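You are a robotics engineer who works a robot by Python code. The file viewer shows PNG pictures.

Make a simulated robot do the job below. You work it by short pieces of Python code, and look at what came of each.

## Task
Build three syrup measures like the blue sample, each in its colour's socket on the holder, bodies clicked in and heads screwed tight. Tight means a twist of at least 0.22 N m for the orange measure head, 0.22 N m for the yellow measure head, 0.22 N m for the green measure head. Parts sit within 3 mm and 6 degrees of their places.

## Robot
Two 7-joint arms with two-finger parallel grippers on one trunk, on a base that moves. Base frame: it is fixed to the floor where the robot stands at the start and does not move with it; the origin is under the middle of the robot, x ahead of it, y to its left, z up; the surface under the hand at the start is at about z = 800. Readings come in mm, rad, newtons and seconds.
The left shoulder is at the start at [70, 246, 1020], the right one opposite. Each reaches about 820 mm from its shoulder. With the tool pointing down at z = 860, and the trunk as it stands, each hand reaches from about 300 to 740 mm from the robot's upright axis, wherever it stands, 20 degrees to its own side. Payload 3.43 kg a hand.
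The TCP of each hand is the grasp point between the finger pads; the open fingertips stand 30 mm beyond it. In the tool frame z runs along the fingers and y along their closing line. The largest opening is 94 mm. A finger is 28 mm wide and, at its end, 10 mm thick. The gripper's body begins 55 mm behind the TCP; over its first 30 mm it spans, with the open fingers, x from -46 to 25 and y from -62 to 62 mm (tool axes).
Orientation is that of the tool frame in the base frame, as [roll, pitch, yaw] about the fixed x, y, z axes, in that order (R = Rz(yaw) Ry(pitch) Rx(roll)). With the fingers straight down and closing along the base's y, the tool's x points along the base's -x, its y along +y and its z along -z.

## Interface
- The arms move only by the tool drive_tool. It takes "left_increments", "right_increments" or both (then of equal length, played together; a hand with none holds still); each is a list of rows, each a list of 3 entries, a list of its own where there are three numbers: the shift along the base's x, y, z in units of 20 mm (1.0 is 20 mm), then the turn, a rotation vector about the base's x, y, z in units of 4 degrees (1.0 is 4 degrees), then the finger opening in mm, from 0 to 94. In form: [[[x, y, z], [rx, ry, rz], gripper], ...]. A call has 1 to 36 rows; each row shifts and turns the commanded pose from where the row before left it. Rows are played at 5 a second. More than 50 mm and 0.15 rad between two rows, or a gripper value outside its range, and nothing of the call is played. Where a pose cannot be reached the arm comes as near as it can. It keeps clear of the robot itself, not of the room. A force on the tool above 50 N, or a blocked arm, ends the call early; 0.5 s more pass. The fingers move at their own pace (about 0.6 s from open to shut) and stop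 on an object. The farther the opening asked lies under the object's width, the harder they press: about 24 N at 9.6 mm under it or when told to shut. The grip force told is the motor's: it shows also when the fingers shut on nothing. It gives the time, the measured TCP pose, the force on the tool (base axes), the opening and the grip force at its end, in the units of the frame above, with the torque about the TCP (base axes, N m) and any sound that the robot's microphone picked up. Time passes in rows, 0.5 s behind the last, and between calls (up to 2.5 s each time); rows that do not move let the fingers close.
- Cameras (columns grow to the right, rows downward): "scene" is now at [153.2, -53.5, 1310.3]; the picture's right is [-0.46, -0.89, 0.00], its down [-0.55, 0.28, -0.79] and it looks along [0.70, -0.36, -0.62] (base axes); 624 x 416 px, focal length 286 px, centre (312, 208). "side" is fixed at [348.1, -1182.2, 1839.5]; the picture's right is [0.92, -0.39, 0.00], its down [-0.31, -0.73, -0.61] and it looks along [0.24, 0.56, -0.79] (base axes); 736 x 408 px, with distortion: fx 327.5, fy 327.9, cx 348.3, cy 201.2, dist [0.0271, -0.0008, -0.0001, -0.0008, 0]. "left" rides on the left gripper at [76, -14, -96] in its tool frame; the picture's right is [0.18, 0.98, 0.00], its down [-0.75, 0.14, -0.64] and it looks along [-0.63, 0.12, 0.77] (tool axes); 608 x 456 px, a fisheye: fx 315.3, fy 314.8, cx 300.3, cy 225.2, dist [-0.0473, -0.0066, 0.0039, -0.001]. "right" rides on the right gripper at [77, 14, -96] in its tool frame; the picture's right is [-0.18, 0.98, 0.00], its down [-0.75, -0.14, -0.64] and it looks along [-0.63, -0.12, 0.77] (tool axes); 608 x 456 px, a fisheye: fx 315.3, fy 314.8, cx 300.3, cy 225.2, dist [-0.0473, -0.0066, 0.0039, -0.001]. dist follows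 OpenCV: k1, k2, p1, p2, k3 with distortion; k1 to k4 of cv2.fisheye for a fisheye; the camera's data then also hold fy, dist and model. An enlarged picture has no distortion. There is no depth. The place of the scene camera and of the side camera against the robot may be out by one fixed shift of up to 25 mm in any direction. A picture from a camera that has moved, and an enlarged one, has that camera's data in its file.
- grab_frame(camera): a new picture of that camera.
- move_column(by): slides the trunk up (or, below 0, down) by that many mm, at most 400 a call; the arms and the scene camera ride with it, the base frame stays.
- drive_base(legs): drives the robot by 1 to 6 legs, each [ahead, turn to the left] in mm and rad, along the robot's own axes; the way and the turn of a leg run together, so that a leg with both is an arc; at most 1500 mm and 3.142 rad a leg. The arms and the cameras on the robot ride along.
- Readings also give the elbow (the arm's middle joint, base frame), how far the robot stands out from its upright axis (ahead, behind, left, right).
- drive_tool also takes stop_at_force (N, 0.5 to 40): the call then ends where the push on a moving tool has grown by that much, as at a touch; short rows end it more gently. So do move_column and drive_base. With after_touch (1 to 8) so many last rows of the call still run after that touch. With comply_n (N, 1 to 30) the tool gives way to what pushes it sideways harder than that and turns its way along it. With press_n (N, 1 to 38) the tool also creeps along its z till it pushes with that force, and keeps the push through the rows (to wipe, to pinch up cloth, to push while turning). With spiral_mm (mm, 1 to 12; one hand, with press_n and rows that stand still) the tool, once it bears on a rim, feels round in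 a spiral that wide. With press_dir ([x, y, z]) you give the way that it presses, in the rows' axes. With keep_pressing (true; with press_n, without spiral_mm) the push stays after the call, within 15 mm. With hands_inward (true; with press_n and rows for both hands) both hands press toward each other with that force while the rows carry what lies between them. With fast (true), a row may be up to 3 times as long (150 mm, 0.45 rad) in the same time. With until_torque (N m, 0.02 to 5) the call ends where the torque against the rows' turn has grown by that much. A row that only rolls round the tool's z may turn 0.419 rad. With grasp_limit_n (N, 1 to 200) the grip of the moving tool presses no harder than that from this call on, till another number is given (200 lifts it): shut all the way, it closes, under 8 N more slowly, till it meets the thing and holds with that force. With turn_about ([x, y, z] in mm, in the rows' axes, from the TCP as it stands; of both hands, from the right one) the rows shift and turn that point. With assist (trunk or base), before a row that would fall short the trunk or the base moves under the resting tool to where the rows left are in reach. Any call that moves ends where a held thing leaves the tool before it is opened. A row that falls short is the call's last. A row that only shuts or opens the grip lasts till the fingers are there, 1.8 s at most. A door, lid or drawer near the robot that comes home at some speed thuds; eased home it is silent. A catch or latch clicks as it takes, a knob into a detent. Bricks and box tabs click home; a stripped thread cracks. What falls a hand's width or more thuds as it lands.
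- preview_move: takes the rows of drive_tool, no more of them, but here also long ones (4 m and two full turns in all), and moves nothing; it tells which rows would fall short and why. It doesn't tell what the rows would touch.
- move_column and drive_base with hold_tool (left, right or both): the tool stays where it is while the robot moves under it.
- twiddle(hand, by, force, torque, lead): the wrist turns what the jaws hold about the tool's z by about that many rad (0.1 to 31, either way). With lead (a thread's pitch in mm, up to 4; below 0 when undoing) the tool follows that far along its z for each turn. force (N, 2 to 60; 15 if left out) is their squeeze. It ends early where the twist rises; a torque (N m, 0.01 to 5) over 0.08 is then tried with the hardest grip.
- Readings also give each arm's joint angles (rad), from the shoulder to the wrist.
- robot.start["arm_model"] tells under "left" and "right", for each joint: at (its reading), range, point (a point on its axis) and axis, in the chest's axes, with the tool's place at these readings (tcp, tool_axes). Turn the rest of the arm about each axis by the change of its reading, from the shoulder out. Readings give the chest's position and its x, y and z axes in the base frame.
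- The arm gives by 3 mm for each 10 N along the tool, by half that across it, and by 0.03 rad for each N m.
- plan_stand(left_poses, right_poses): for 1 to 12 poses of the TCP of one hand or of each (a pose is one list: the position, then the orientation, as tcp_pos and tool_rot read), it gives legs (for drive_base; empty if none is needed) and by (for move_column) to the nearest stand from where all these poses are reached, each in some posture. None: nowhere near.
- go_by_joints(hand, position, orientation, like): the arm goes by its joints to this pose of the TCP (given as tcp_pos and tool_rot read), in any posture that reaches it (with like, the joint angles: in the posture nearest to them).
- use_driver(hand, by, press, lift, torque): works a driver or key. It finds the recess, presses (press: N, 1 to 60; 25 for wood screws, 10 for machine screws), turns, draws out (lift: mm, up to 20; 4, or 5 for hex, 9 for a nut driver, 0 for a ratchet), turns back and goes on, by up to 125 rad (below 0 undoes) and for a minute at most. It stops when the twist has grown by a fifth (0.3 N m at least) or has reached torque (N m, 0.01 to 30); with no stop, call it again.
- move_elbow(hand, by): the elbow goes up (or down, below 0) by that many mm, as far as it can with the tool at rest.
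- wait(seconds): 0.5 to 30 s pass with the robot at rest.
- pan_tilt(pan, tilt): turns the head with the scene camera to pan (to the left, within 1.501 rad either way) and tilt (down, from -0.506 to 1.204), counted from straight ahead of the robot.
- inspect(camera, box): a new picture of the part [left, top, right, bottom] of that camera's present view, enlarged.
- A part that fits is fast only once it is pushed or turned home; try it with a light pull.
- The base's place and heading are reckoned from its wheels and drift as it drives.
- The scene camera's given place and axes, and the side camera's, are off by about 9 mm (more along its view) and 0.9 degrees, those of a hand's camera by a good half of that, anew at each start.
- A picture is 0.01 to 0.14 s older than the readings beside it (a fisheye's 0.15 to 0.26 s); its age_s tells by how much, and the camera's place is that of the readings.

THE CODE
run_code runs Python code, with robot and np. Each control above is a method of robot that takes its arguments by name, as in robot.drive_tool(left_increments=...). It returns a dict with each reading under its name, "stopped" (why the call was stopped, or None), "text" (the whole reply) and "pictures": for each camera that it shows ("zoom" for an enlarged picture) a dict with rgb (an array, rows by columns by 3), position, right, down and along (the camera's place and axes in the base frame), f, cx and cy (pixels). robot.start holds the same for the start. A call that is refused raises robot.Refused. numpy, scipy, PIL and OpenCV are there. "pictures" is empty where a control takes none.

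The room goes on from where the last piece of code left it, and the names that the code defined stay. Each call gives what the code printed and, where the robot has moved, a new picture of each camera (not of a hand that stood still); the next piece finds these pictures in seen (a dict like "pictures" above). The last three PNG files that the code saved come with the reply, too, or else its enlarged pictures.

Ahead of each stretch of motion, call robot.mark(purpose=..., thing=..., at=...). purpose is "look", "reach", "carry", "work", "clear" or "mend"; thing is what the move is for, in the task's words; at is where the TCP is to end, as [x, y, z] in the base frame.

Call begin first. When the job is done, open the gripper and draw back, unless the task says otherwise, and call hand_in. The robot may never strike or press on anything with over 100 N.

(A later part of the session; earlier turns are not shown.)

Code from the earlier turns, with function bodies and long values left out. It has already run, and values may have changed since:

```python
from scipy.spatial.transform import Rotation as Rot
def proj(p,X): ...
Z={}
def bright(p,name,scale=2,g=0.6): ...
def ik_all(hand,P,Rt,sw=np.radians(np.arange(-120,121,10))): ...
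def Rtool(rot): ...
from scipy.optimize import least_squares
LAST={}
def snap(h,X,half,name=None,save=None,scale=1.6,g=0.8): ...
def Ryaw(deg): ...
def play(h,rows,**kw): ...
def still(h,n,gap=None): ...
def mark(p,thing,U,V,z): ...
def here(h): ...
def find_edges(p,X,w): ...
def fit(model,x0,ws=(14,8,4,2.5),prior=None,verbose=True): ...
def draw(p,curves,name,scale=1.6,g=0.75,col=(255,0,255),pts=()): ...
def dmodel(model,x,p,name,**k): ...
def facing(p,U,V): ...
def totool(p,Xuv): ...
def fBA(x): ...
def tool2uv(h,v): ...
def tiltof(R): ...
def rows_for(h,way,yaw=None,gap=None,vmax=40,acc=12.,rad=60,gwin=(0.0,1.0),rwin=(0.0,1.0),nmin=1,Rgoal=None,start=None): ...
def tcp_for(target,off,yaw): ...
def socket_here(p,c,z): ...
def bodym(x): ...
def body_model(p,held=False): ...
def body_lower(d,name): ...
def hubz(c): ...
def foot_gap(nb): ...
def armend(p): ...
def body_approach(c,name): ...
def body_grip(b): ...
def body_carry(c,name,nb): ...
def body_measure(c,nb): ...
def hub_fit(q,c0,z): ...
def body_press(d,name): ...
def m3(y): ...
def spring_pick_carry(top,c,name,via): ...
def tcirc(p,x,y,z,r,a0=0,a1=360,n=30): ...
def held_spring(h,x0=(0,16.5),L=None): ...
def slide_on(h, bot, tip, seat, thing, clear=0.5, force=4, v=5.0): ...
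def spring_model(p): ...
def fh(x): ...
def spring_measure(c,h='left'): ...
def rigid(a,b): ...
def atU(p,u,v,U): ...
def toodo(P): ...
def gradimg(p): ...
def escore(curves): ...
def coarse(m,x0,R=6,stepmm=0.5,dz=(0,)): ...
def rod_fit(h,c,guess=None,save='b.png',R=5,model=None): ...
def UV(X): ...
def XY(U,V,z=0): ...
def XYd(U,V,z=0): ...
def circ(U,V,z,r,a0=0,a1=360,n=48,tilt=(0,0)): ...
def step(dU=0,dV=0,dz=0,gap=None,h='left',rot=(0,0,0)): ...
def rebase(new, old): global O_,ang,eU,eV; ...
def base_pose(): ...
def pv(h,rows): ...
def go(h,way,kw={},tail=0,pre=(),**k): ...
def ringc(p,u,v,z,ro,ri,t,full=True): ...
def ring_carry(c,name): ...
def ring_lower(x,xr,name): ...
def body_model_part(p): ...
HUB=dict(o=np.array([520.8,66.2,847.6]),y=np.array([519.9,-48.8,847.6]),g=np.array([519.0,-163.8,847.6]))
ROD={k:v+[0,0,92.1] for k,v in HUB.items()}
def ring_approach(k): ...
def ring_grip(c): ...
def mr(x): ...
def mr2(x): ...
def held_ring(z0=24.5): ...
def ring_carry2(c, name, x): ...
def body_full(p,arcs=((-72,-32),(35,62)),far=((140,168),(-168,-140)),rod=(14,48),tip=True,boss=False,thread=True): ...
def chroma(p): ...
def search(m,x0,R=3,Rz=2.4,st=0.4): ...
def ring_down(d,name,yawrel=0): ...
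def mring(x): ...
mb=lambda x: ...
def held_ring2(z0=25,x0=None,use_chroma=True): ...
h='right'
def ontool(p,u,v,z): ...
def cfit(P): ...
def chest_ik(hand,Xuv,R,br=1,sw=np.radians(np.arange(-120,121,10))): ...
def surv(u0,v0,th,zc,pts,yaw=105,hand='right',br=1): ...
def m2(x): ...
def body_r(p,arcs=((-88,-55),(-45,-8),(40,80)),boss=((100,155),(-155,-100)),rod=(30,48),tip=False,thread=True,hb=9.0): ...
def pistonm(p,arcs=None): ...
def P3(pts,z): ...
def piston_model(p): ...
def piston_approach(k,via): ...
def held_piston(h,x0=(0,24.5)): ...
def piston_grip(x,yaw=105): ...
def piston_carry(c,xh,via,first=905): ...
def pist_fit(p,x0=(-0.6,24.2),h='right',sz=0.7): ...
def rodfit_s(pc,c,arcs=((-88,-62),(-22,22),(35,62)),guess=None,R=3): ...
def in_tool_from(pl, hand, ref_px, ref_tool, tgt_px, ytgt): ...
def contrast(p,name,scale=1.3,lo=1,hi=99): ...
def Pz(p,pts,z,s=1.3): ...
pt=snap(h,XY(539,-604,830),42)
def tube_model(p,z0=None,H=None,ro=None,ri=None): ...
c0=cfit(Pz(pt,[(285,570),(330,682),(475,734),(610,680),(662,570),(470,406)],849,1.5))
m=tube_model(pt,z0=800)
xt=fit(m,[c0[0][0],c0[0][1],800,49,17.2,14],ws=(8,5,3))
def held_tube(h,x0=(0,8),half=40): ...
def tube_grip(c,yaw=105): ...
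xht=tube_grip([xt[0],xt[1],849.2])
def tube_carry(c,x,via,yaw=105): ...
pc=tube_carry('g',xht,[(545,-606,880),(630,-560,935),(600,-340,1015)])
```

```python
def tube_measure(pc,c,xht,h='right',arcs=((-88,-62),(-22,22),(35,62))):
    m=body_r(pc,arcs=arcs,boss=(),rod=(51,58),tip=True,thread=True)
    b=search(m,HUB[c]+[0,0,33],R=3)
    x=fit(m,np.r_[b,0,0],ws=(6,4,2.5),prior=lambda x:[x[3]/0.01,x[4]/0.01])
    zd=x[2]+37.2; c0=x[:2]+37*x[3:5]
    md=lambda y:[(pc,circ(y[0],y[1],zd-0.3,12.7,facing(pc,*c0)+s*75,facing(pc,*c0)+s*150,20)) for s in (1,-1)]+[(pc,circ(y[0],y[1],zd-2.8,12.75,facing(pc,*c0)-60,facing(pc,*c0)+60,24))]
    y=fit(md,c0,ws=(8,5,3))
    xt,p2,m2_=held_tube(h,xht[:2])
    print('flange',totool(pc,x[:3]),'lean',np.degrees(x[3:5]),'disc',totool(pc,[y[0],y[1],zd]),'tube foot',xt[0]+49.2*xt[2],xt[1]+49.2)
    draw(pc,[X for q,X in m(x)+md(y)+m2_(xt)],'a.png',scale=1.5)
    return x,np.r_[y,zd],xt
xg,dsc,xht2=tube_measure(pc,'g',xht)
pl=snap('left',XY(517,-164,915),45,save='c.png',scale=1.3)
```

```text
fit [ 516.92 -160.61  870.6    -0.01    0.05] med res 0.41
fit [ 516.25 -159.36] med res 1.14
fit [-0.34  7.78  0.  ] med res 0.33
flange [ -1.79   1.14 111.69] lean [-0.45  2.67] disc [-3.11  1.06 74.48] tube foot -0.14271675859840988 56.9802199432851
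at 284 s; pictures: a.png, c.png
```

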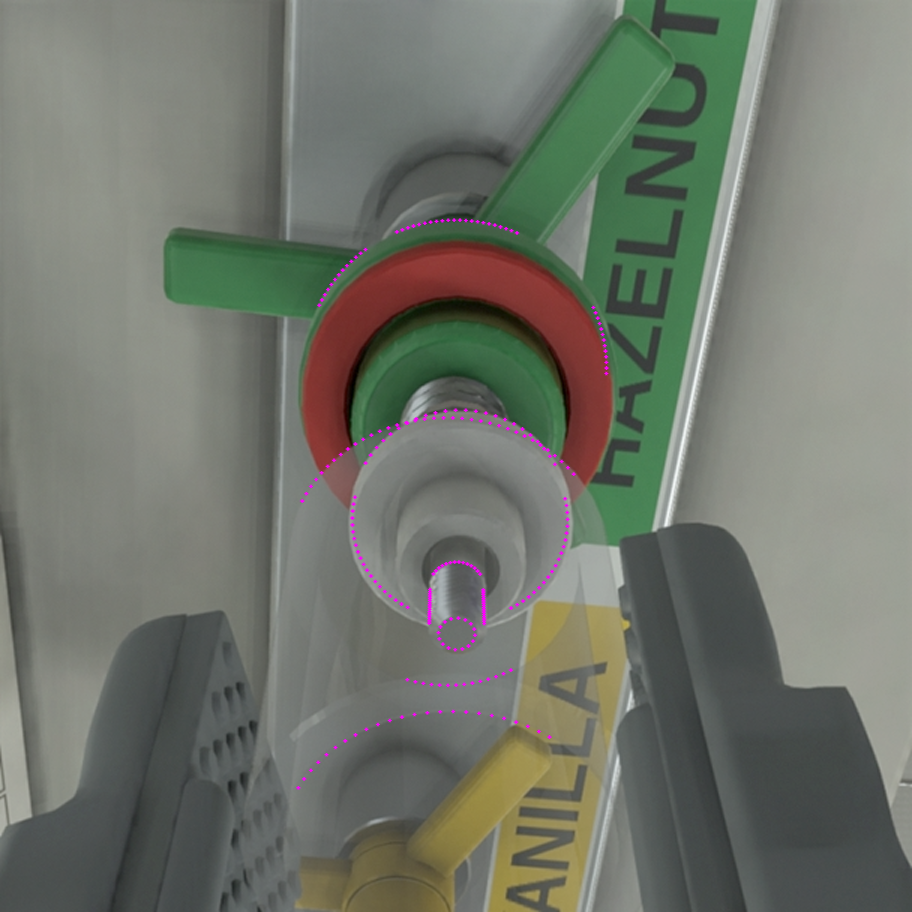

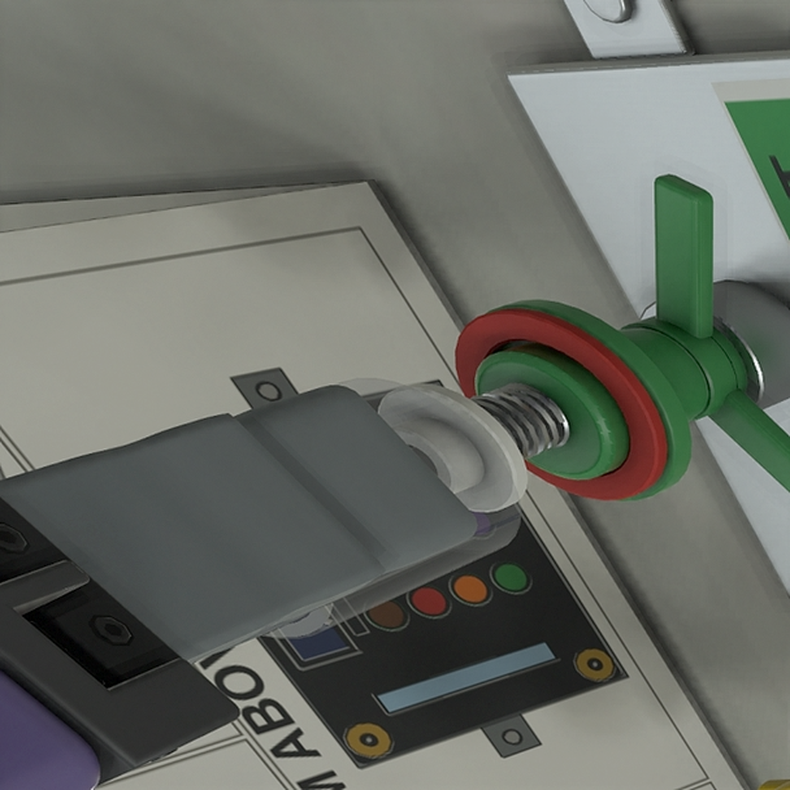

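```python
def fit2(model,x0,ws=(8,5,3),prior=None,verbose=True):
    x=np.array(x0,float)
    for w in ws:
        ED=[find_edges(p,X,w) for p,X in model(x)]; s_=max(w/4,0.6)
        def f(x):
            r=np.concatenate([((proj(p,X)-e)*n).sum(1)*wt for (p,X),(e,n,wt) in zip(model(x),ED)])
            r=np.sign(r)*s_*np.sqrt(np.log1p((r/s_)**2))
            return np.r_[r,np.array(prior(x),float)] if prior else r
        s=least_squares(f,x); x=s.x
    if verbose: print('fit',x,'med res %.2f'%np.median(np.abs(s.fun[s.fun!=0])))
    return x
def tube_measure(pc,c,xht,h='right',arcs=((-88,-62),(-22,22),(35,62)),zf=880.5):
    m=body_r(pc,arcs=arcs,boss=(),rod=(51,58),tip=True,thread=True)
    b=search(m,np.r_[HUB[c][:2],zf],R=3,Rz=1.2)
    x=fit2(m,np.r_[b,0,0],ws=(5,3,2),prior=lambda x:[x[3]/0.002,x[4]/0.002,(x[2]-zf)/0.5])
    zd=x[2]+37.2; c0=x[:2]+37*x[3:5]
    md=lambda y:[(pc,circ(y[0],y[1],zd-0.3,12.7,facing(pc,*c0)+s*75,facing(pc,*c0)+s*150,20)) for s in (1,-1)]+[(pc,circ(y[0],y[1],zd-2.8,12.75,facing(pc,*c0)-60,facing(pc,*c0)+60,24))]
    y=fit2(md,c0,ws=(8,5,3))
    xt,p2,m2_=held_tube(h,xht[:2])
    print('flange',totool(pc,x[:3]),'lean',np.degrees(x[3:5]),'disc',totool(pc,[y[0],y[1],zd]),'tube foot',xt[0]+49.2*xt[2],xt[1]+49.2)
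    draw(pc,[X for q,X in m(x)+md(y)+m2_(xt)],'a.png',scale=1.5)
    return x,np.r_[y,zd],xt
xg,dsc,xht2=tube_measure(pc,'g',xht)
```

```text
fit [ 516.81 -163.36  880.71   -0.      0.  ] med res 0.25
fit [ 516.3  -163.36] med res 0.63
fit [-0.35  7.79  0.  ] med res 0.35
flange [  0.84   1.88 101.58] lean [-0.04  0.04] disc [ 0.78  1.98 64.37] tube foot -0.13275766651341137 56.98822093964012
at 284 s; pictures: a.png
```

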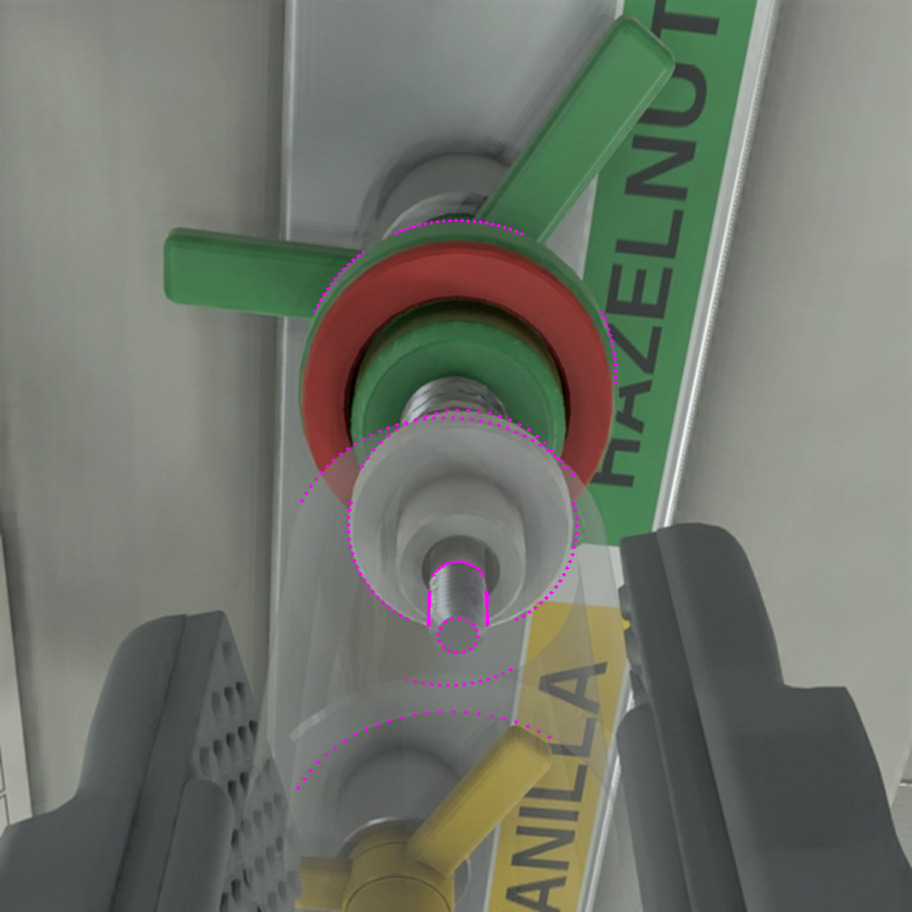

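```python
bot=tool2uv(h,[xht2[0]+49.2*xht2[2],0.05,xht2[1]+49.2])
r=slide_on(h,bot,np.r_[(dsc[:2]+xg[:2])/2,dsc[2]-1],xg[:3]+[0,0,3.6],'clear tube',clear=0.3)
p=snap(h,XY(*tool2uv(h,[0,0,40])),40,save='a.png',scale=1.3)
pl=snap('left',XY(517,-164,900),45,save='c.png',scale=1.3)
```

```text
stopped: None | t 286.9 | UV [ 517.02 -164.85  943.  ] rot [-3.134, 0.002, -1.611] F [0.2, -0.5, 2.0] T [0.04, 0.01, 0.04] gap 34.2 grip 10.3 q [1.084, 0.684, 1.834, 1.693, 0.578, 1.895, 2.625] chest 1253.7
    ["right joints allow a turn about the tool's z of: [1.047, -5.934]", 'stops so far: 2']
went [ -0.28  -2.72 -39.3 ] planned [ -1.02  -1.39 -40.7 ]
at 287 s; pictures: scene, right, side, a.png, c.png
```

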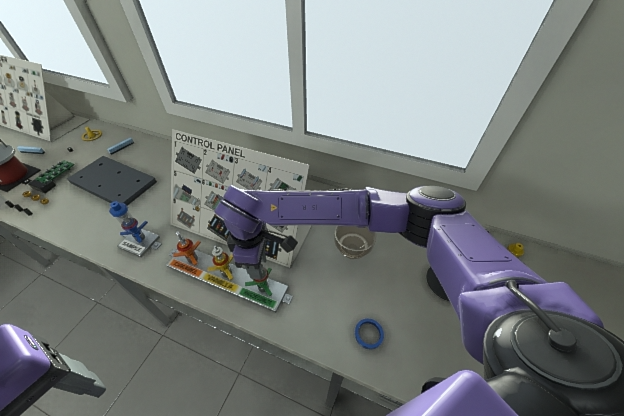

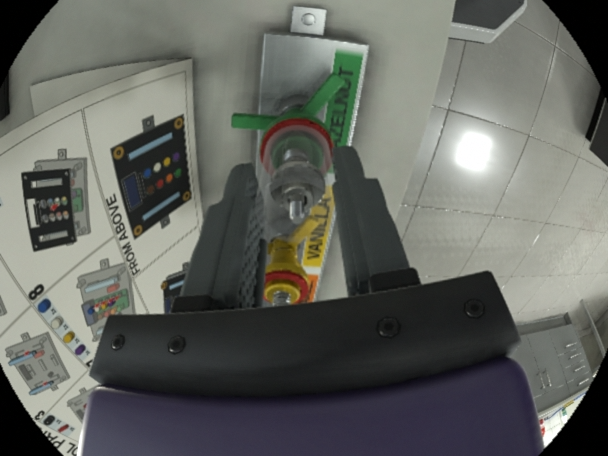

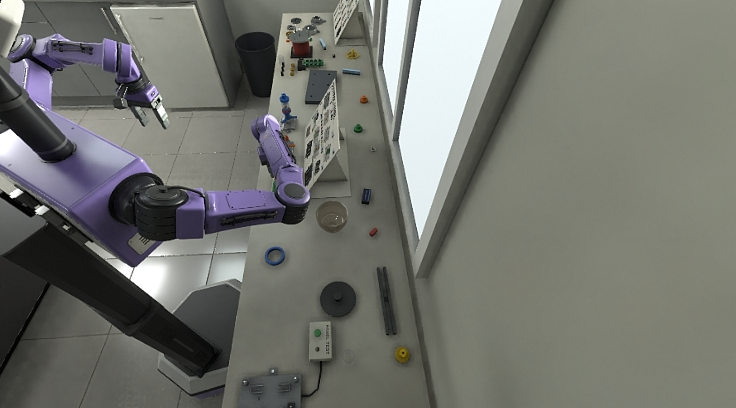

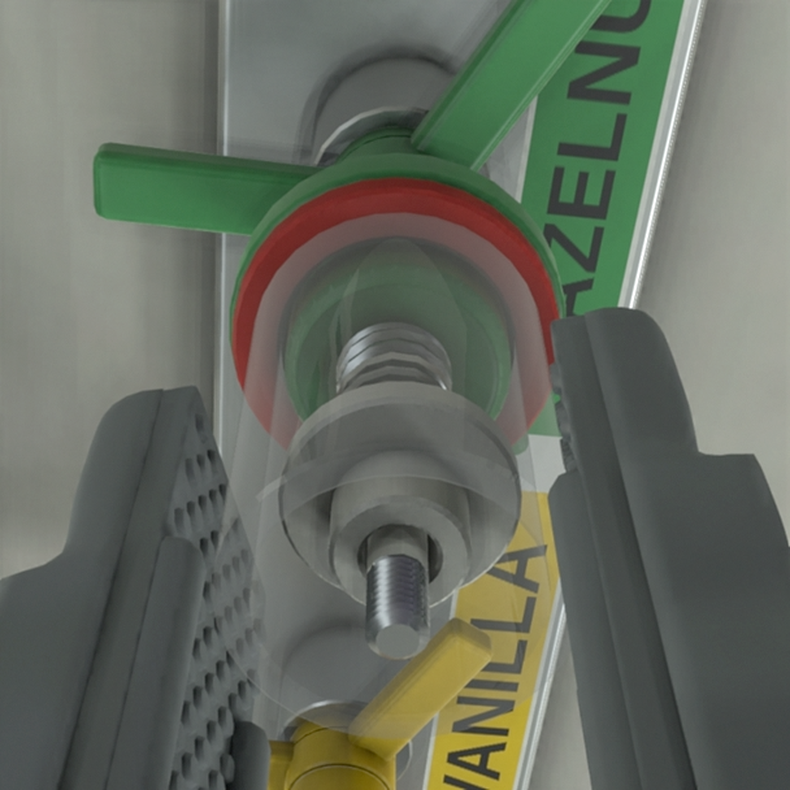

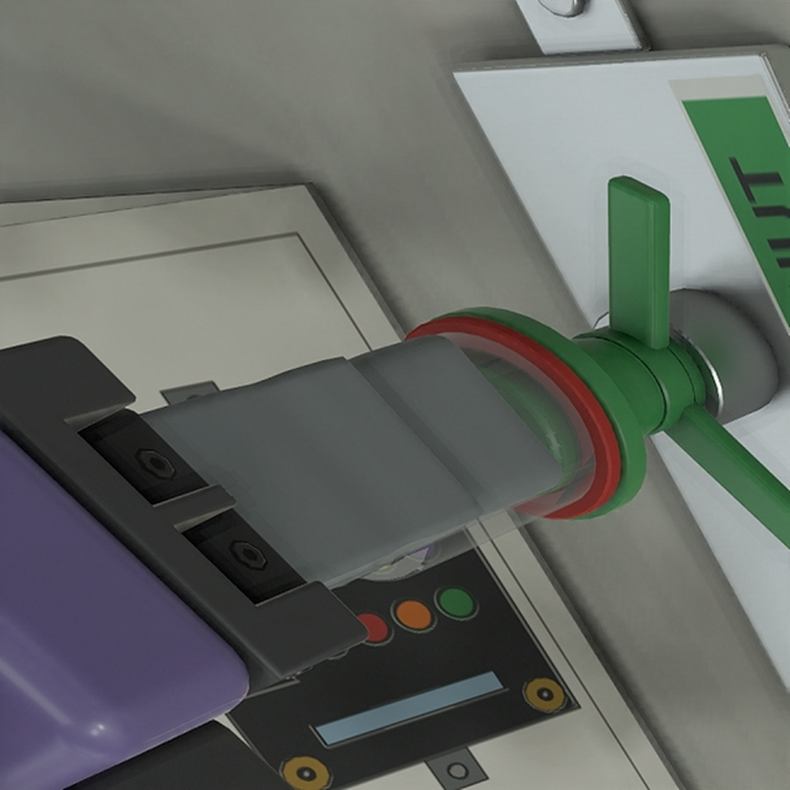

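```python
P=here(h); mark('clear','clear tube',P[0],P[1],1000)
play(h,still(h,2,50))
p=snap(h,XY(*tool2uv(h,[0,0,40])),40,save='b.png',scale=1.0)
P=here(h); mark('reach','clear tube',734.5,-807,857)
way=[(P[0],P[1],1003),(610,-380,990),(710,-700,960),(734.5,-807,930),(734.5,-807,893)]
go(h,way,yaw=105,gap=50,vmax=42,rad=45)
def tube_look(c):
    pt=snap(h,XY(c[0],c[1],830),42); m0=tube_model(pt,H=49.2,ro=17.33,ri=13.94)
    b=coarse(m0,[c[0],c[1],800],5,0.5); x=fit2(m0,b,ws=(8,5,3),prior=lambda x:[(x[2]-800)/0.5]); dmodel(m0,x,pt,'a.png',scale=1.3); print(totool(pt,x+[0,0,49.2])); return x+[0,0,49.2]
xt=tube_look((734.5,-807))
```

```text
stopped: None | t 287.7 | UV [ 516.2  -165.22  940.8 ] rot [-3.14, 0.0, -1.613] F [0.1, 0.7, -0.2] T [0.02, 0.03, -0.02] gap 50.1 grip 0.0 q [1.079, 0.682, 1.838, 1.686, 0.585, 1.892, 2.62] chest 1253.6
    ["right joints allow a turn about the tool's z of: [1.047, -5.934]", 'stops so far: 2']
stopped: None | t 292.6 | UV [ 735.71 -807.77  891.9 ] rot [-3.139, -0.006, -1.627] F [0.4, -0.4, -0.4] T [0.01, -0.02, -0.01] gap 50.1 grip 0.1 q [1.127, 2.185, 1.169, 1.606, 1.623, 0.951, 1.281] chest 1253.4
    ["right joints allow a turn about the tool's z of: [1.745, -4.189]", 'stops so far: 2']
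   elbow [ 483.37 -832.5  1305.9 ]
fit [ 736.4  -807.08  797.09] med res 0.16
[-0.77 -0.72 45.61]
at 293 s; pictures: scene, right, side, b.png, a.png
```

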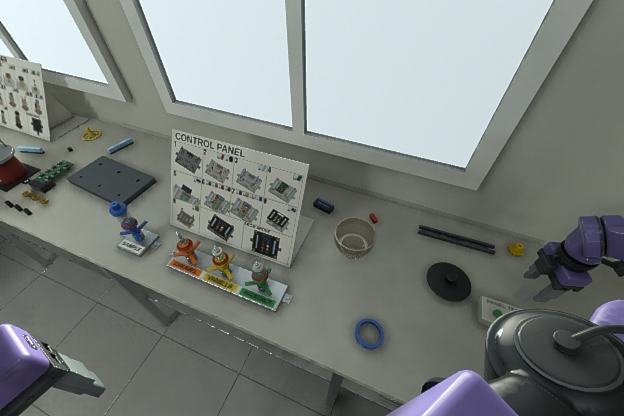

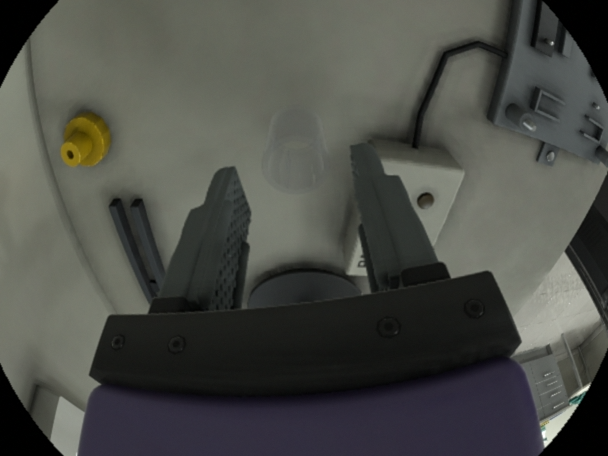

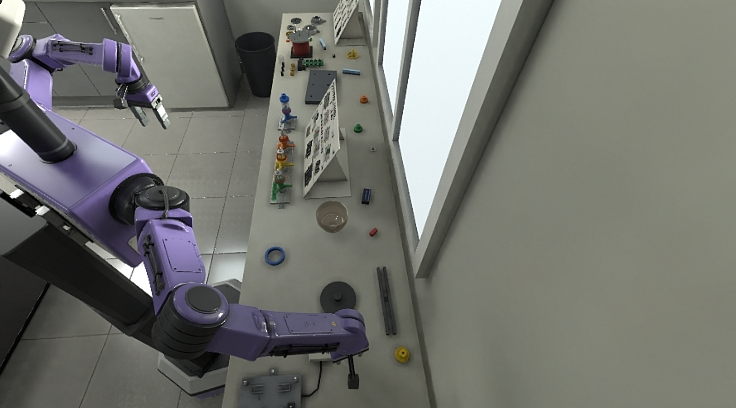

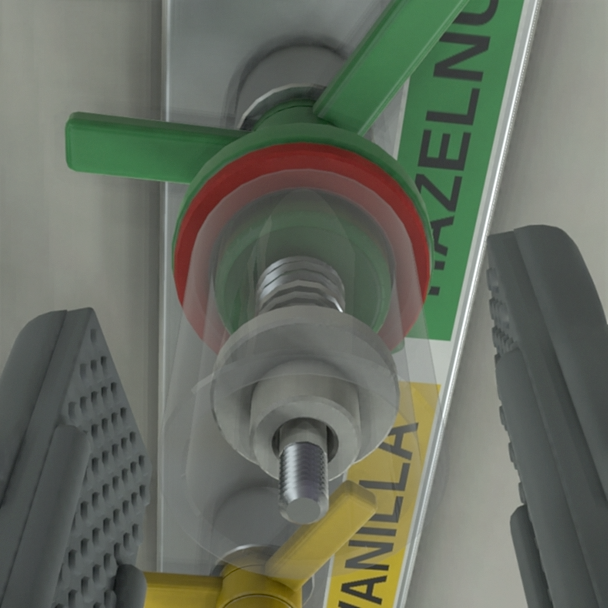

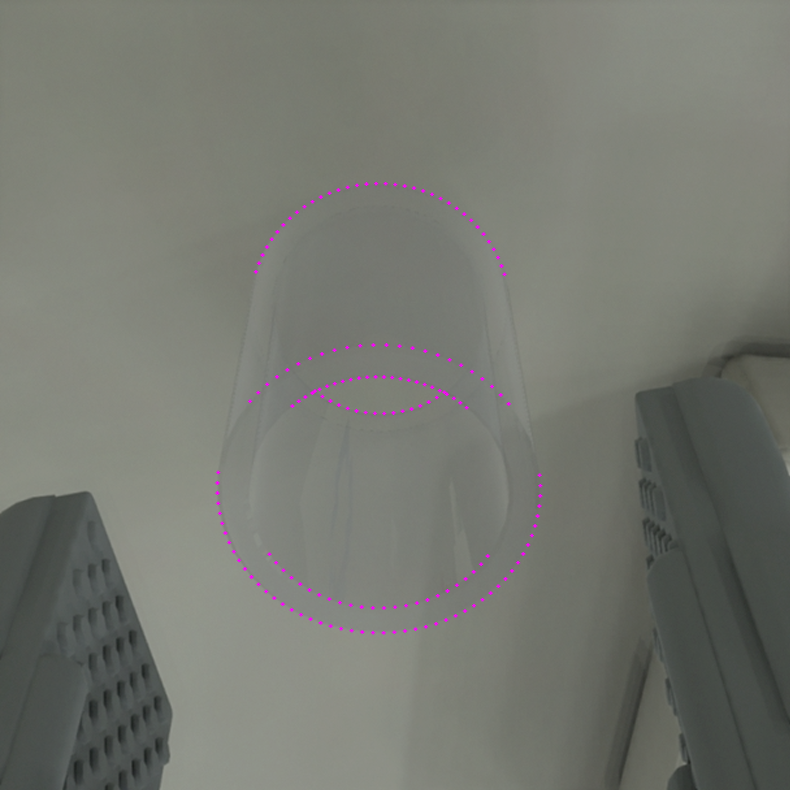

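```python
Z['yh_b']=snap(h,XY(894,-808,815),36,save='b.png',scale=1.3)
xht=tube_grip(xt)
```

```text
stopped: None | t 294.8 | UV [ 734.18 -805.95  854.3 ] rot [-3.139, -0.004, -1.627] F [0.0, -0.3, 0.4] T [0.01, -0.04, -0.02] gap 34.3 grip 10.1 q [1.166, 2.098, 1.058, 1.534, 1.684, 0.855, 1.293] chest 1251.3
    ["right joints allow a turn about the tool's z of: [1.745, -4.189]", 'stops so far: 2']
fit [-0.29  6.43 -0.01] med res 0.30
at 295 s; pictures: scene, right, side, b.png, a.png
```

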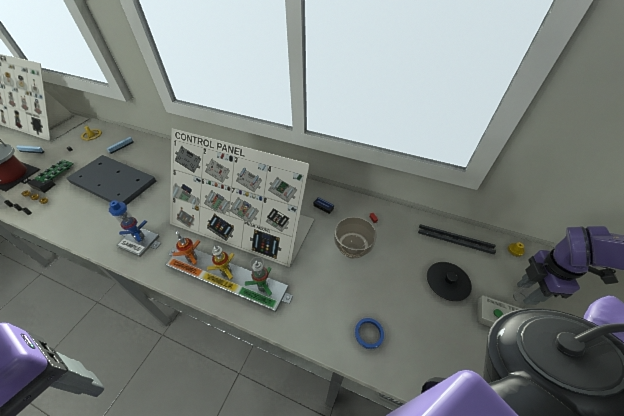

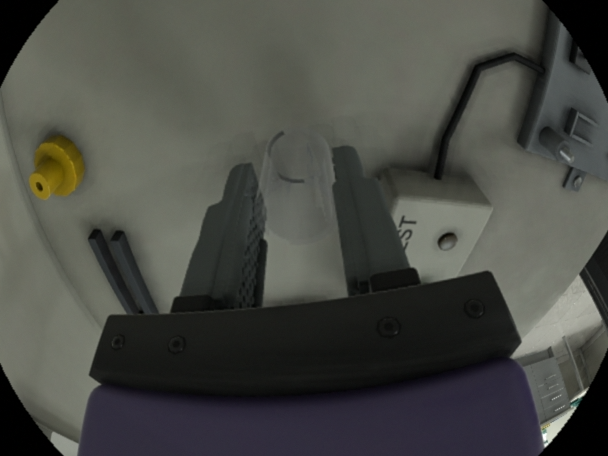

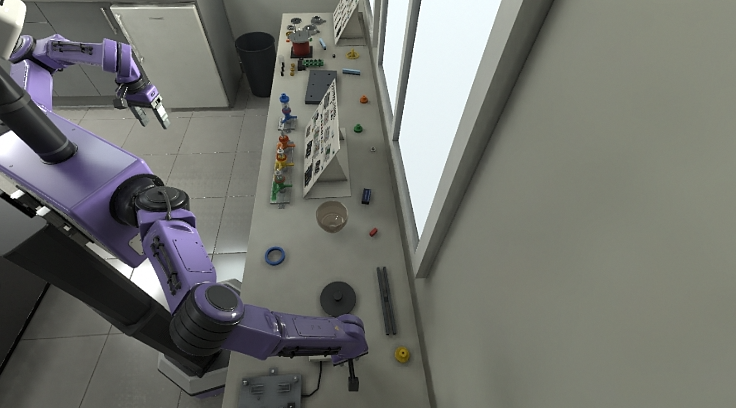

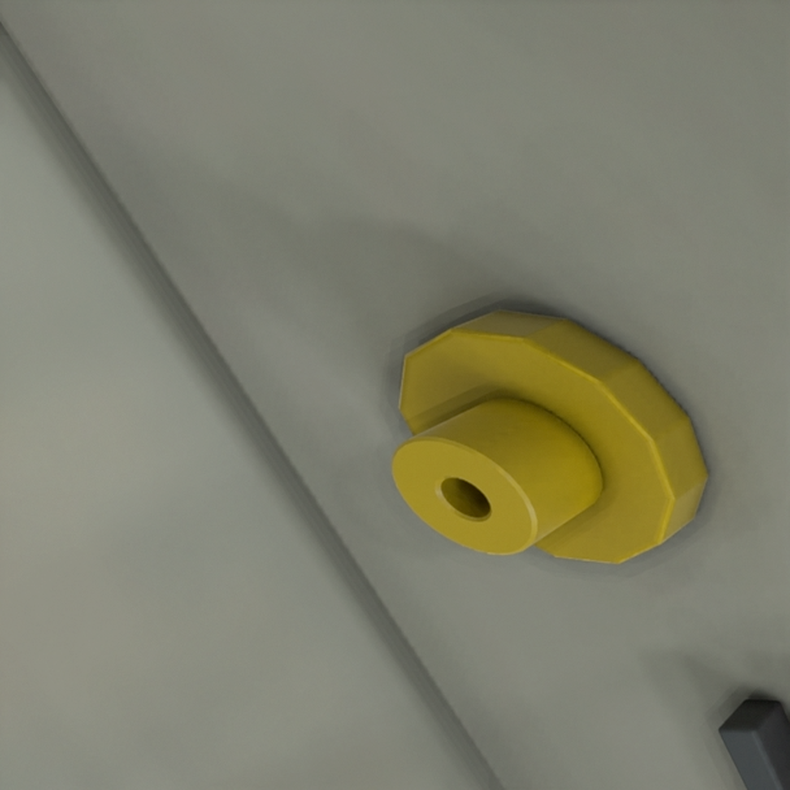

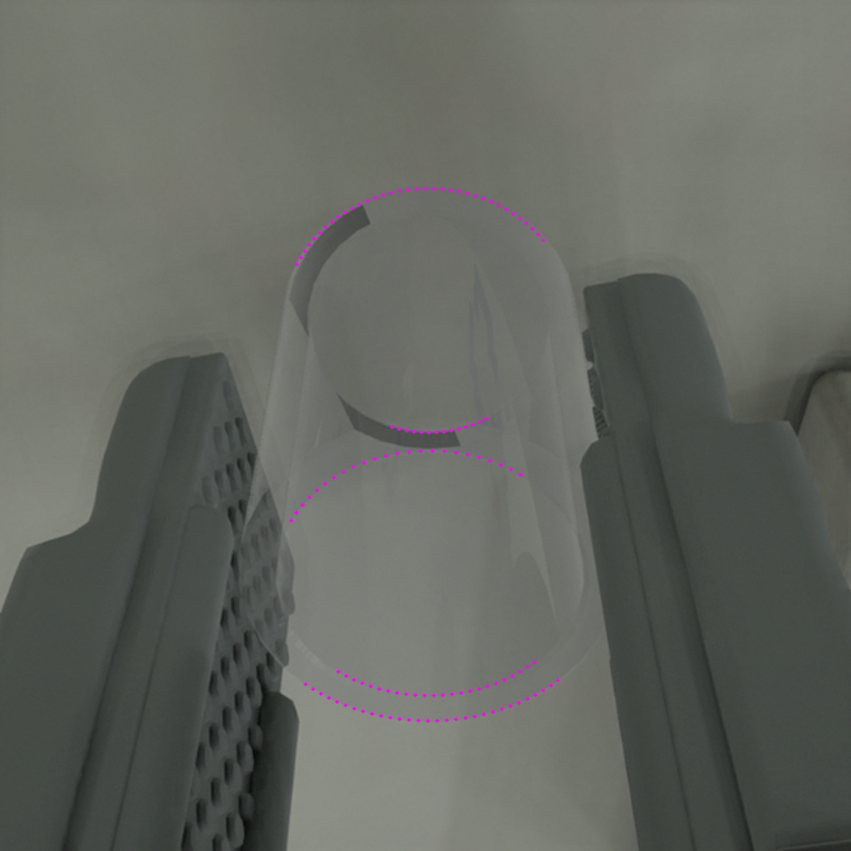

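```python
P=here(h)
pc=tube_carry('y',xht,[(P[0],P[1],950),(660,-540,1000),(590,-280,1030)])
xy,dsc,xht2=tube_measure(pc,'y',xht)
```

```text
stopped: None | t 300.3 | UV [520.37 -49.49 984.4 ] rot [-3.14, 0.001, -1.619] F [-0.7, 0.0, 0.1] T [-0.01, 0.0, -0.04] gap 34.3 grip 10.3 q [1.22, 0.286, 1.927, 1.131, 0.487, 2.016, 2.377] chest 1250.8
    ["right joints allow a turn about the tool's z of: [1.047, -5.585]", 'stops so far: 2']
   elbow [ 550.45 -387.72 1163.9 ]
fit [518.21 -48.6  879.85   0.    -0.  ] med res 0.17
fit [518.54 -48.59] med res 0.58
fit [-0.44  6.31 -0.01] med res 0.33
flange [ -1.32   2.03 104.55] lean [ 0.08 -0.12] disc [-1.28  1.64 67.35] tube foot -0.7379834638312128 55.510863059668225
at 300 s; pictures: scene, right, side, a.png
```

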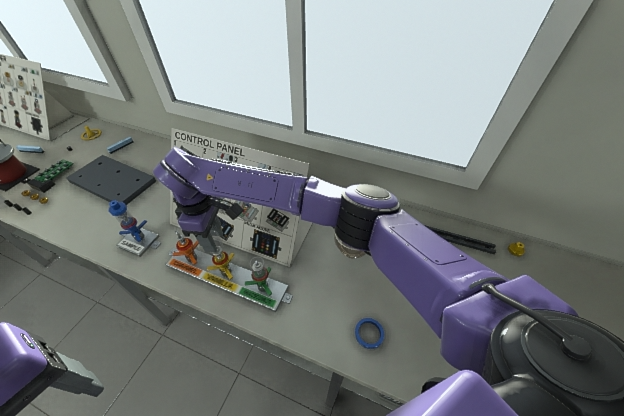

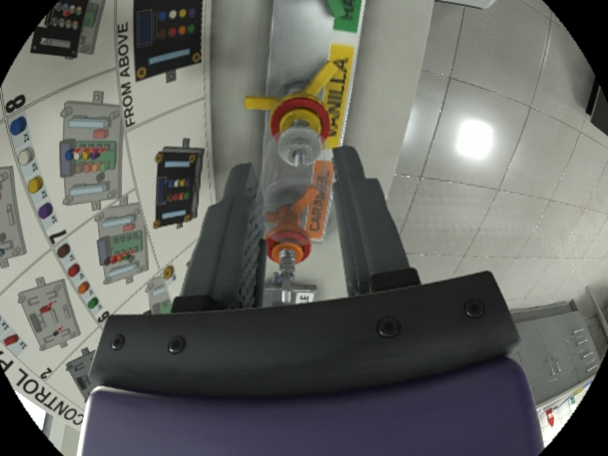

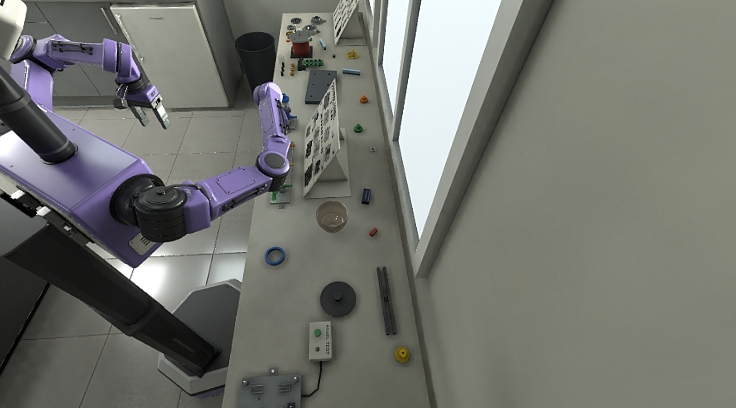

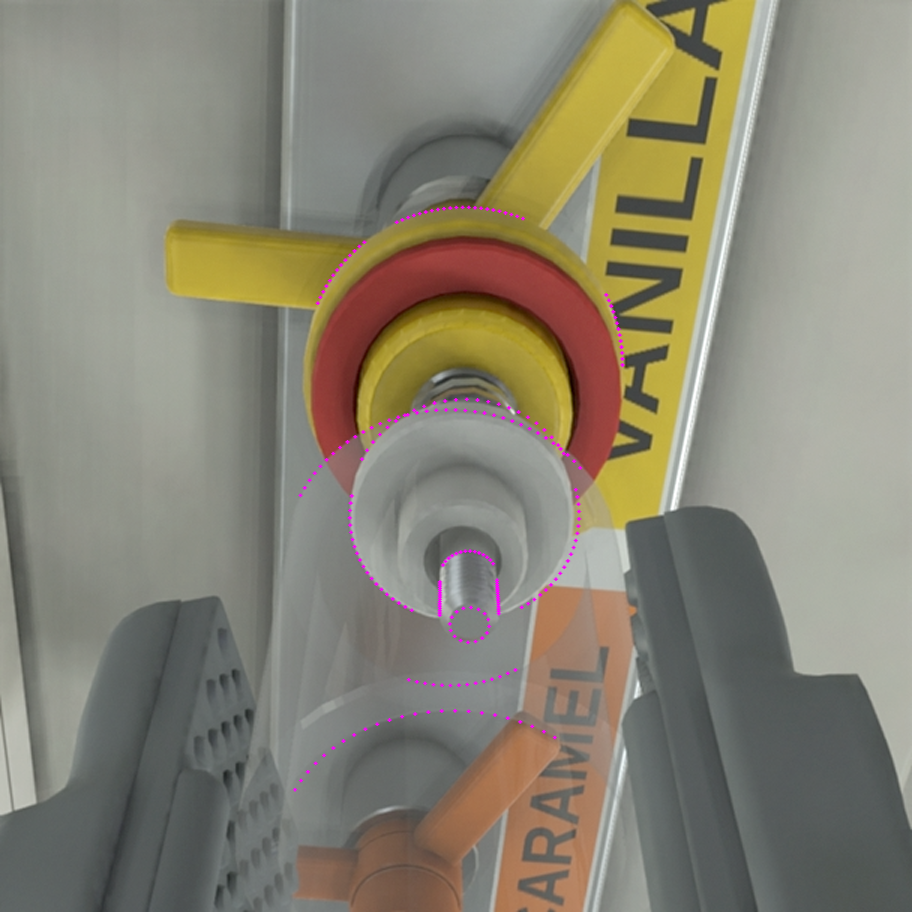

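```python
bot=tool2uv(h,[xht2[0]+49.2*xht2[2],0.05,xht2[1]+49.2])
r=slide_on(h,bot,np.r_[(dsc[:2]+xy[:2])/2,dsc[2]-1],xy[:3]+[0,0,3.6],'clear tube',clear=0.5)
p=snap(h,XY(*tool2uv(h,[0,0,40])),40,save='a.png',scale=1.3)
pl=snap('left',XY(519,-49,900),45,save='c.png',scale=1.3)
```

```text
stopped: stopped in row 12 (right hand): the force on the tool changed by as much as was asked; the commanded pose now lies on the row's line, as far along as the tool got | t 303.3 | UV [519.58 -49.64 940.4 ] rot [-3.14, 0.001, -1.619] F [0.8, 0.5, 0.7] T [-0.03, -0.02, -0.01] gap 34.3 grip 10.7 q [1.15, 0.262, 1.929, 1.08, 0.478, 1.923, 2.402] chest 1250.9
    ["right joints allow a turn about the tool's z of: [1.047, -5.585]", 'stops so far: 2', "stopped in row 12 (right hand): the force on the tool changed by as much as was asked; the commanded pose now lies on the row's line, as far along as the tool got"]
went [ -0.79  -0.15 -44.  ] planned [ -2.     0.11 -44.94]
at 303 s; pictures: scene, right, side, a.png, c.png
```

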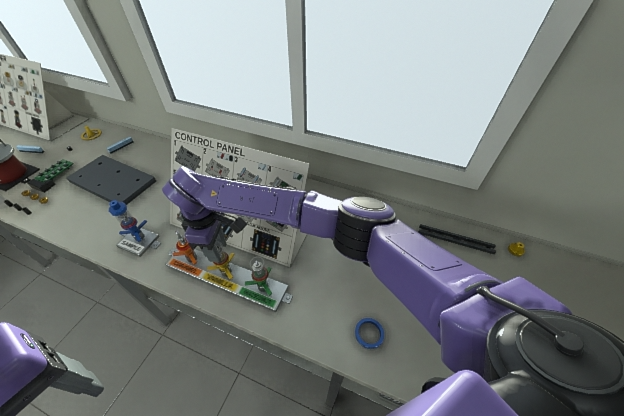

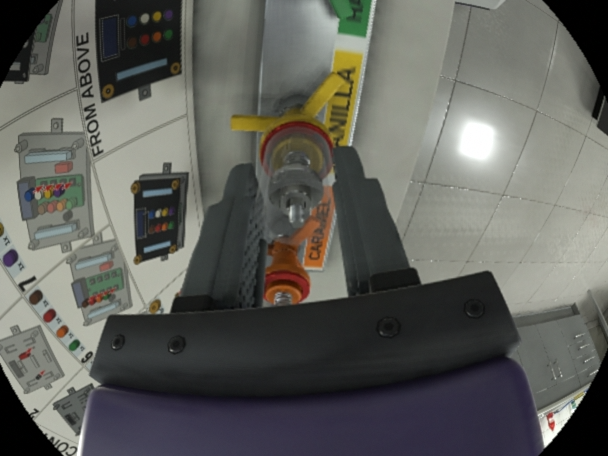

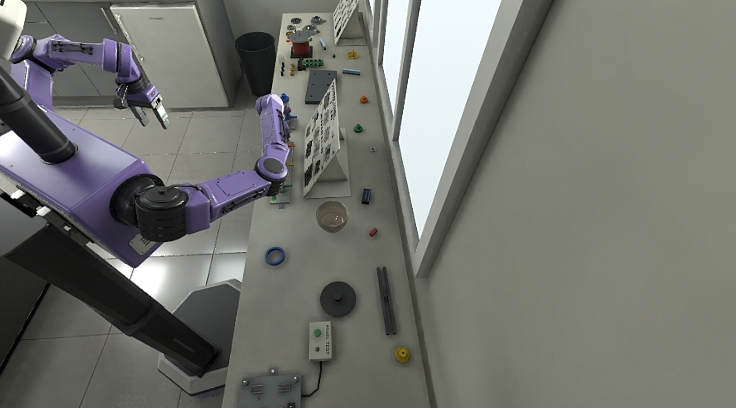

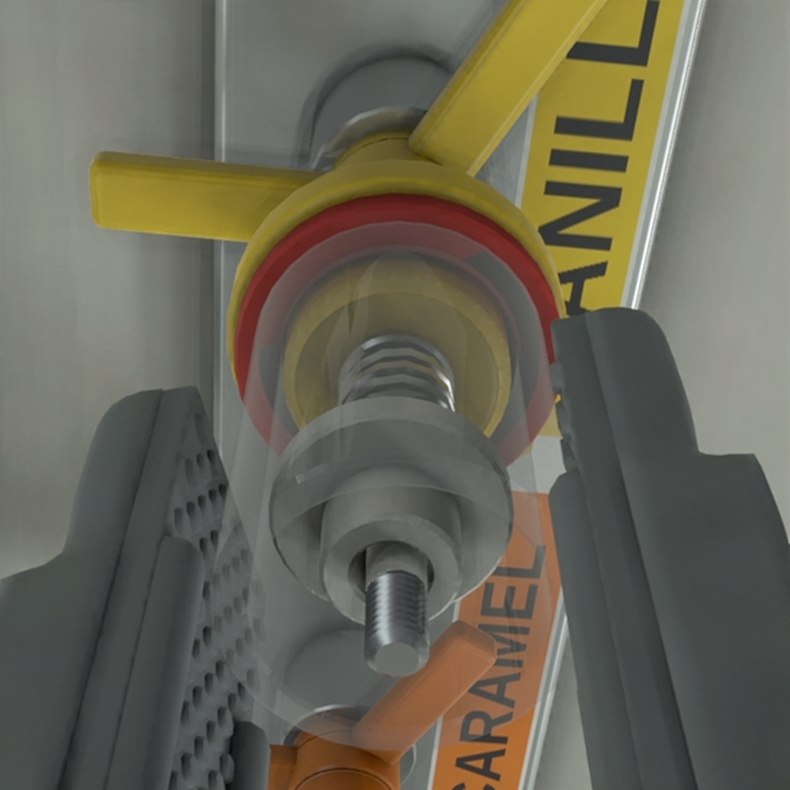

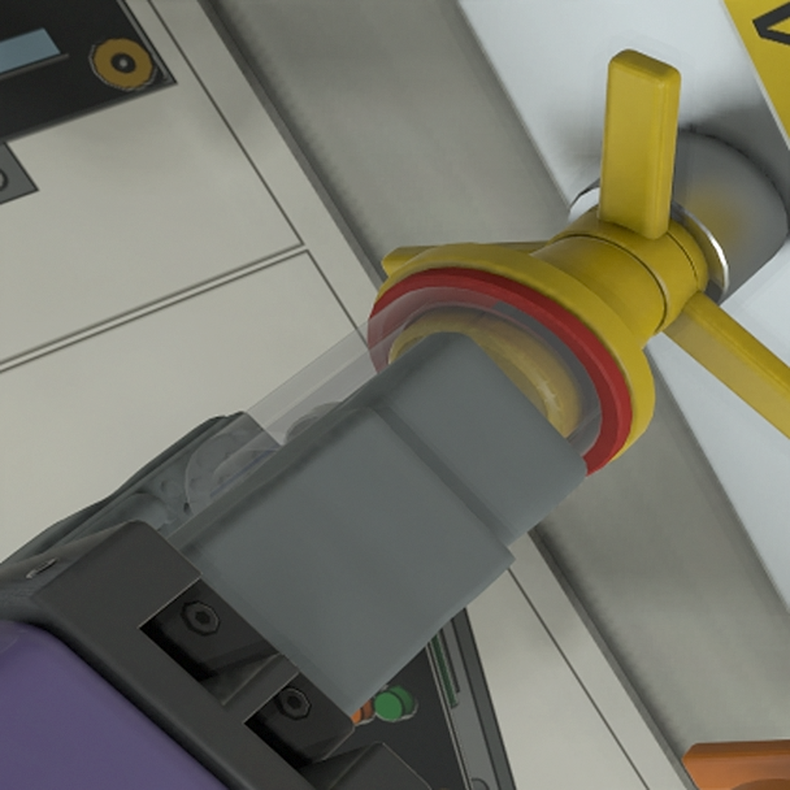

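```python
p=Z['yh_b']
topv=[(405,354),(455,329),(524,337),(598,380),(652,441),(675,500),(662,542),(616,563)]
botv=[(500,310),(566,319),(636,357),(685,416),(708,474),(695,515)]
for z in (808,810,812):
    Pq=Pz(p,topv,z); c=cfit(Pq); print(z,c,[round(np.degrees(np.arctan2(q[1]-c[0][1],q[0]-c[0][0]))%30,1) for q in Pq])
for z in (798,800):
    Pq=Pz(p,botv,z); c=cfit(Pq); print(z,c,[round(np.degrees(np.arctan2(q[1]-c[0][1],q[0]-c[0][0]))%30,1) for q in Pq])
for z in (826,828,830):
    print(z,cfit(Pz(p,[(393,465),(430,439),(490,461),(532,520),(500,553),(430,525)],z)))
for z in (808,810,812): print(z,cfit(Pz(p,[(490,399),(550,413),(590,452),(602,485)],z)))
def Rside(phi,tau):
    f,t=np.radians([phi,tau]); z=XYd(np.cos(t)*np.cos(f),np.cos(t)*np.sin(f),-np.sin(t)); x=XYd(np.sin(t)*np.cos(f),np.sin(t)*np.sin(f),np.cos(t)); return np.stack([x,np.cross(z,x),z],1)
def ik_at(hand,Xuv,R,dz=0,sw=np.radians(np.arange(-120,121,10))):
    ax=np.array(LAST['chest axes']); C=np.array(LAST['chest position'])+[0,0,dz]
    return [(round(np.degrees(s[0])),s[1],UV(C+ax.T@s[2])) for s in ik_all(hand,ax@(XY(*Xuv)-C),ax@R,sw)]
print('left now',here('left'),LAST['left_joint angles'],tiltof(Rot.from_matrix(Rtool(LAST['left_tool_rot']))))
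for dz in (-60,-90,-120):
    s=[a for a in ik_at('right',(895,-808,846),Ryaw(100),dz) if a[1][2]>0 and a[1][5]>0]; print(dz,'yh',[a[0] for a in s],s[len(s)//2][1] if s else '')
    for phi in (0,20):
        R=Rside(phi,15); X=UV(XY(519,-49,876)-15*R[:,2])
        s=ik_at('left',X,R,dz); print('  left',phi,[(a[0],a[1].round(1).tolist()) for a in s if a[0]%30==0])
```

```text
808 (array([ 892.95, -805.7 ]), np.float64(20.812118878379106), np.float64(0.14832136217708178)) [np.float64(10.8), np.float64(9.7), np.float64(10.7), np.float64(11.0), np.float64(10.4), np.float64(10.6), np.float64(12.3), np.float64(10.6)]
810 (array([ 891.23, -806.59]), np.float64(20.576771889667214), np.float64(0.14664411892470616)) [np.float64(10.8), np.float64(9.7), np.float64(10.7), np.float64(11.0), np.float64(10.4), np.float64(10.6), np.float64(12.3), np.float64(10.6)]
812 (array([ 889.51, -807.48]), np.float64(20.34142490095566), np.float64(0.14496687567251546)) [np.float64(10.8), np.float64(9.7), np.float64(10.7), np.float64(11.0), np.float64(10.4), np.float64(10.6), np.float64(12.3), np.float64(10.6)]
798 (array([ 892.24, -806.1 ]), np.float64(20.660010793768098), np.float64(0.20156735500932343)) [np.float64(10.7), np.float64(11.6), np.float64(12.0), np.float64(11.7), np.float64(11.5), np.float64(13.2)]
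800 (array([ 890.62, -806.94]), np.float64(20.43888642926734), np.float64(0.19940997698438695)) [np.float64(10.7), np.float64(11.6), np.float64(12.0), np.float64(11.7), np.float64(11.5), np.float64(13.2)]
826 (array([ 893.03, -805.61]), np.float64(9.556677743053507), np.float64(0.09740802030563939))
828 (array([ 891.11, -806.6 ]), np.float64(9.436364497480152), np.float64(0.09618170762813509))
830 (array([ 889.2 , -807.59]), np.float64(9.316051251898678), np.float64(0.09495539495110854))
808 (array([ 894.15, -805.09]), np.float64(10.202639323576763), np.float64(0.08472912724108161))
810 (array([ 892.42, -805.99]), np.float64(10.087266138551247), np.float64(0.08377099582387833))
812 (array([ 890.68, -806.88]), np.float64(9.971892953387798), np.float64(0.08281286440732684))
left now [ 177.86 -152.47 1184.  ] [1.864, 0.922, 1.728, 2.334, -0.429, -2.143, 2.546] [-0.25  0.3  75.55]
-60 yh [40, 50, 60, 70, 80, 90, 100, 110, 120] [2.48 1.8  0.42 0.64 1.22 1.52 0.86]
  left 0 [(-120, [0.8, 0.4, 1.9, 1.4, -1.9, -0.1, 2.8]), (-120, [0.8, 0.4, 1.9, 1.4, 1.2, 0.1, -0.4]), (-90, [1.2, 0.4, 1.4, 1.4, 1.9, -0.2, -0.5]), (-90, [1.2, 0.4, 1.4, 1.4, -1.3, 0.2, 2.5]), (-60, [1.5, 0.2, 0.9, 1.4, 2.1, -0.6, -0.1]), (-60, [1.5, 0.2, 0.9, 1.4, -1.3, 0.6, 2.7]), (-30, [1.7, -0.0, 0.5, 1.4, 2.4, -0.9, 0.2]), (-30, [1.7, -0.0, 0.5, 1.4, -1.2, 0.9, 2.9]), (0, [1.8, -0.4, 0.1, 1.4, 2.8, -1.1, 0.6])]
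  left 20 [(-120, [0.8, 0.3, 1.8, 1.5, 2.9, -0.6, -1.6]), (-120, [0.8, 0.3, 1.8, 1.5, -0.6, 0.6, 1.2]), (-90, [1.2, 0.3, 1.3, 1.5, 2.9, -0.8, -1.0]), (-90, [1.2, 0.3, 1.3, 1.5, -0.7, 0.8, 1.7]), (-60, [1.5, 0.1, 0.8, 1.5, -0.7, 0.9, 2.1]), (-30, [1.7, -0.2, 0.5, 1.5, -0.6, 1.1, 2.5])]
-90 yh [0, 10, 20, 30, 40, 50, 60, 70, 80, 90, 100, 110, 120] [1.61 1.71 0.97 0.73 1.6  1.43 0.9 ]
  left 0 [(-120, [0.8, 0.4, 1.9, 1.4, 0.9, 0.2, -0.2]), (-90, [1.2, 0.4, 1.4, 1.4, 2.2, -0.2, -0.8]), (-90, [1.2, 0.4, 1.4, 1.4, -1.0, 0.2, 2.2]), (-60, [1.6, 0.3, 0.9, 1.4, 2.2, -0.5, -0.2]), (-60, [1.6, 0.3, 0.9, 1.4, -1.2, 0.5, 2.7]), (-30, [1.8, -0.0, 0.5, 1.4, 2.4, -0.8, 0.2]), (-30, [1.8, -0.0, 0.5, 1.4, -1.1, 0.8, 2.9]), (0, [1.9, -0.4, 0.1, 1.4, 2.7, -1.1, 0.6])]
  left 20 [(-120, [0.8, 0.4, 1.8, 1.6, -0.5, 0.6, 1.1]), (-90, [1.2, 0.4, 1.3, 1.6, -0.6, 0.8, 1.6]), (-60, [1.6, 0.2, 0.9, 1.6, -0.6, 0.9, 2.1]), (-30, [1.8, -0.1, 0.5, 1.6, -0.5, 1.0, 2.5])]
-120 yh [0, 10, 20, 30, 40, 50, 60, 70, 80, 90, 100, 110, 120] [1.23 1.75 1.36 0.79 1.59 1.47 0.9 ]
  left 0 [(-120, [0.8, 0.4, 1.9, 1.5, 0.8, 0.3, -0.1]), (-90, [1.3, 0.5, 1.4, 1.5, 2.6, -0.2, -1.1]), (-90, [1.3, 0.5, 1.4, 1.5, -0.7, 0.2, 1.9]), (-60, [1.6, 0.3, 0.9, 1.5, 2.3, -0.5, -0.2]), (-60, [1.6, 0.3, 0.9, 1.5, -1.1, 0.5, 2.6]), (-30, [1.9, 0.0, 0.5, 1.5, 2.4, -0.8, 0.2]), (-30, [1.9, 0.0, 0.5, 1.5, -1.1, 0.8, 2.9]), (0, [2.0, -0.4, 0.2, 1.5, 2.7, -1.1, 0.6])]
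  left 20 [(-120, [0.8, 0.4, 1.8, 1.6, -0.4, 0.7, 1.0]), (-90, [1.3, 0.4, 1.3, 1.6, -0.5, 0.8, 1.6]), (-60, [1.6, 0.2, 0.9, 1.6, -0.5, 0.9, 2.0]), (-30, [1.9, -0.1, 0.5, 1.6, -0.5, 1.0, 2.5])]
at 303 s; pictures: none, as the robot has not moved
```

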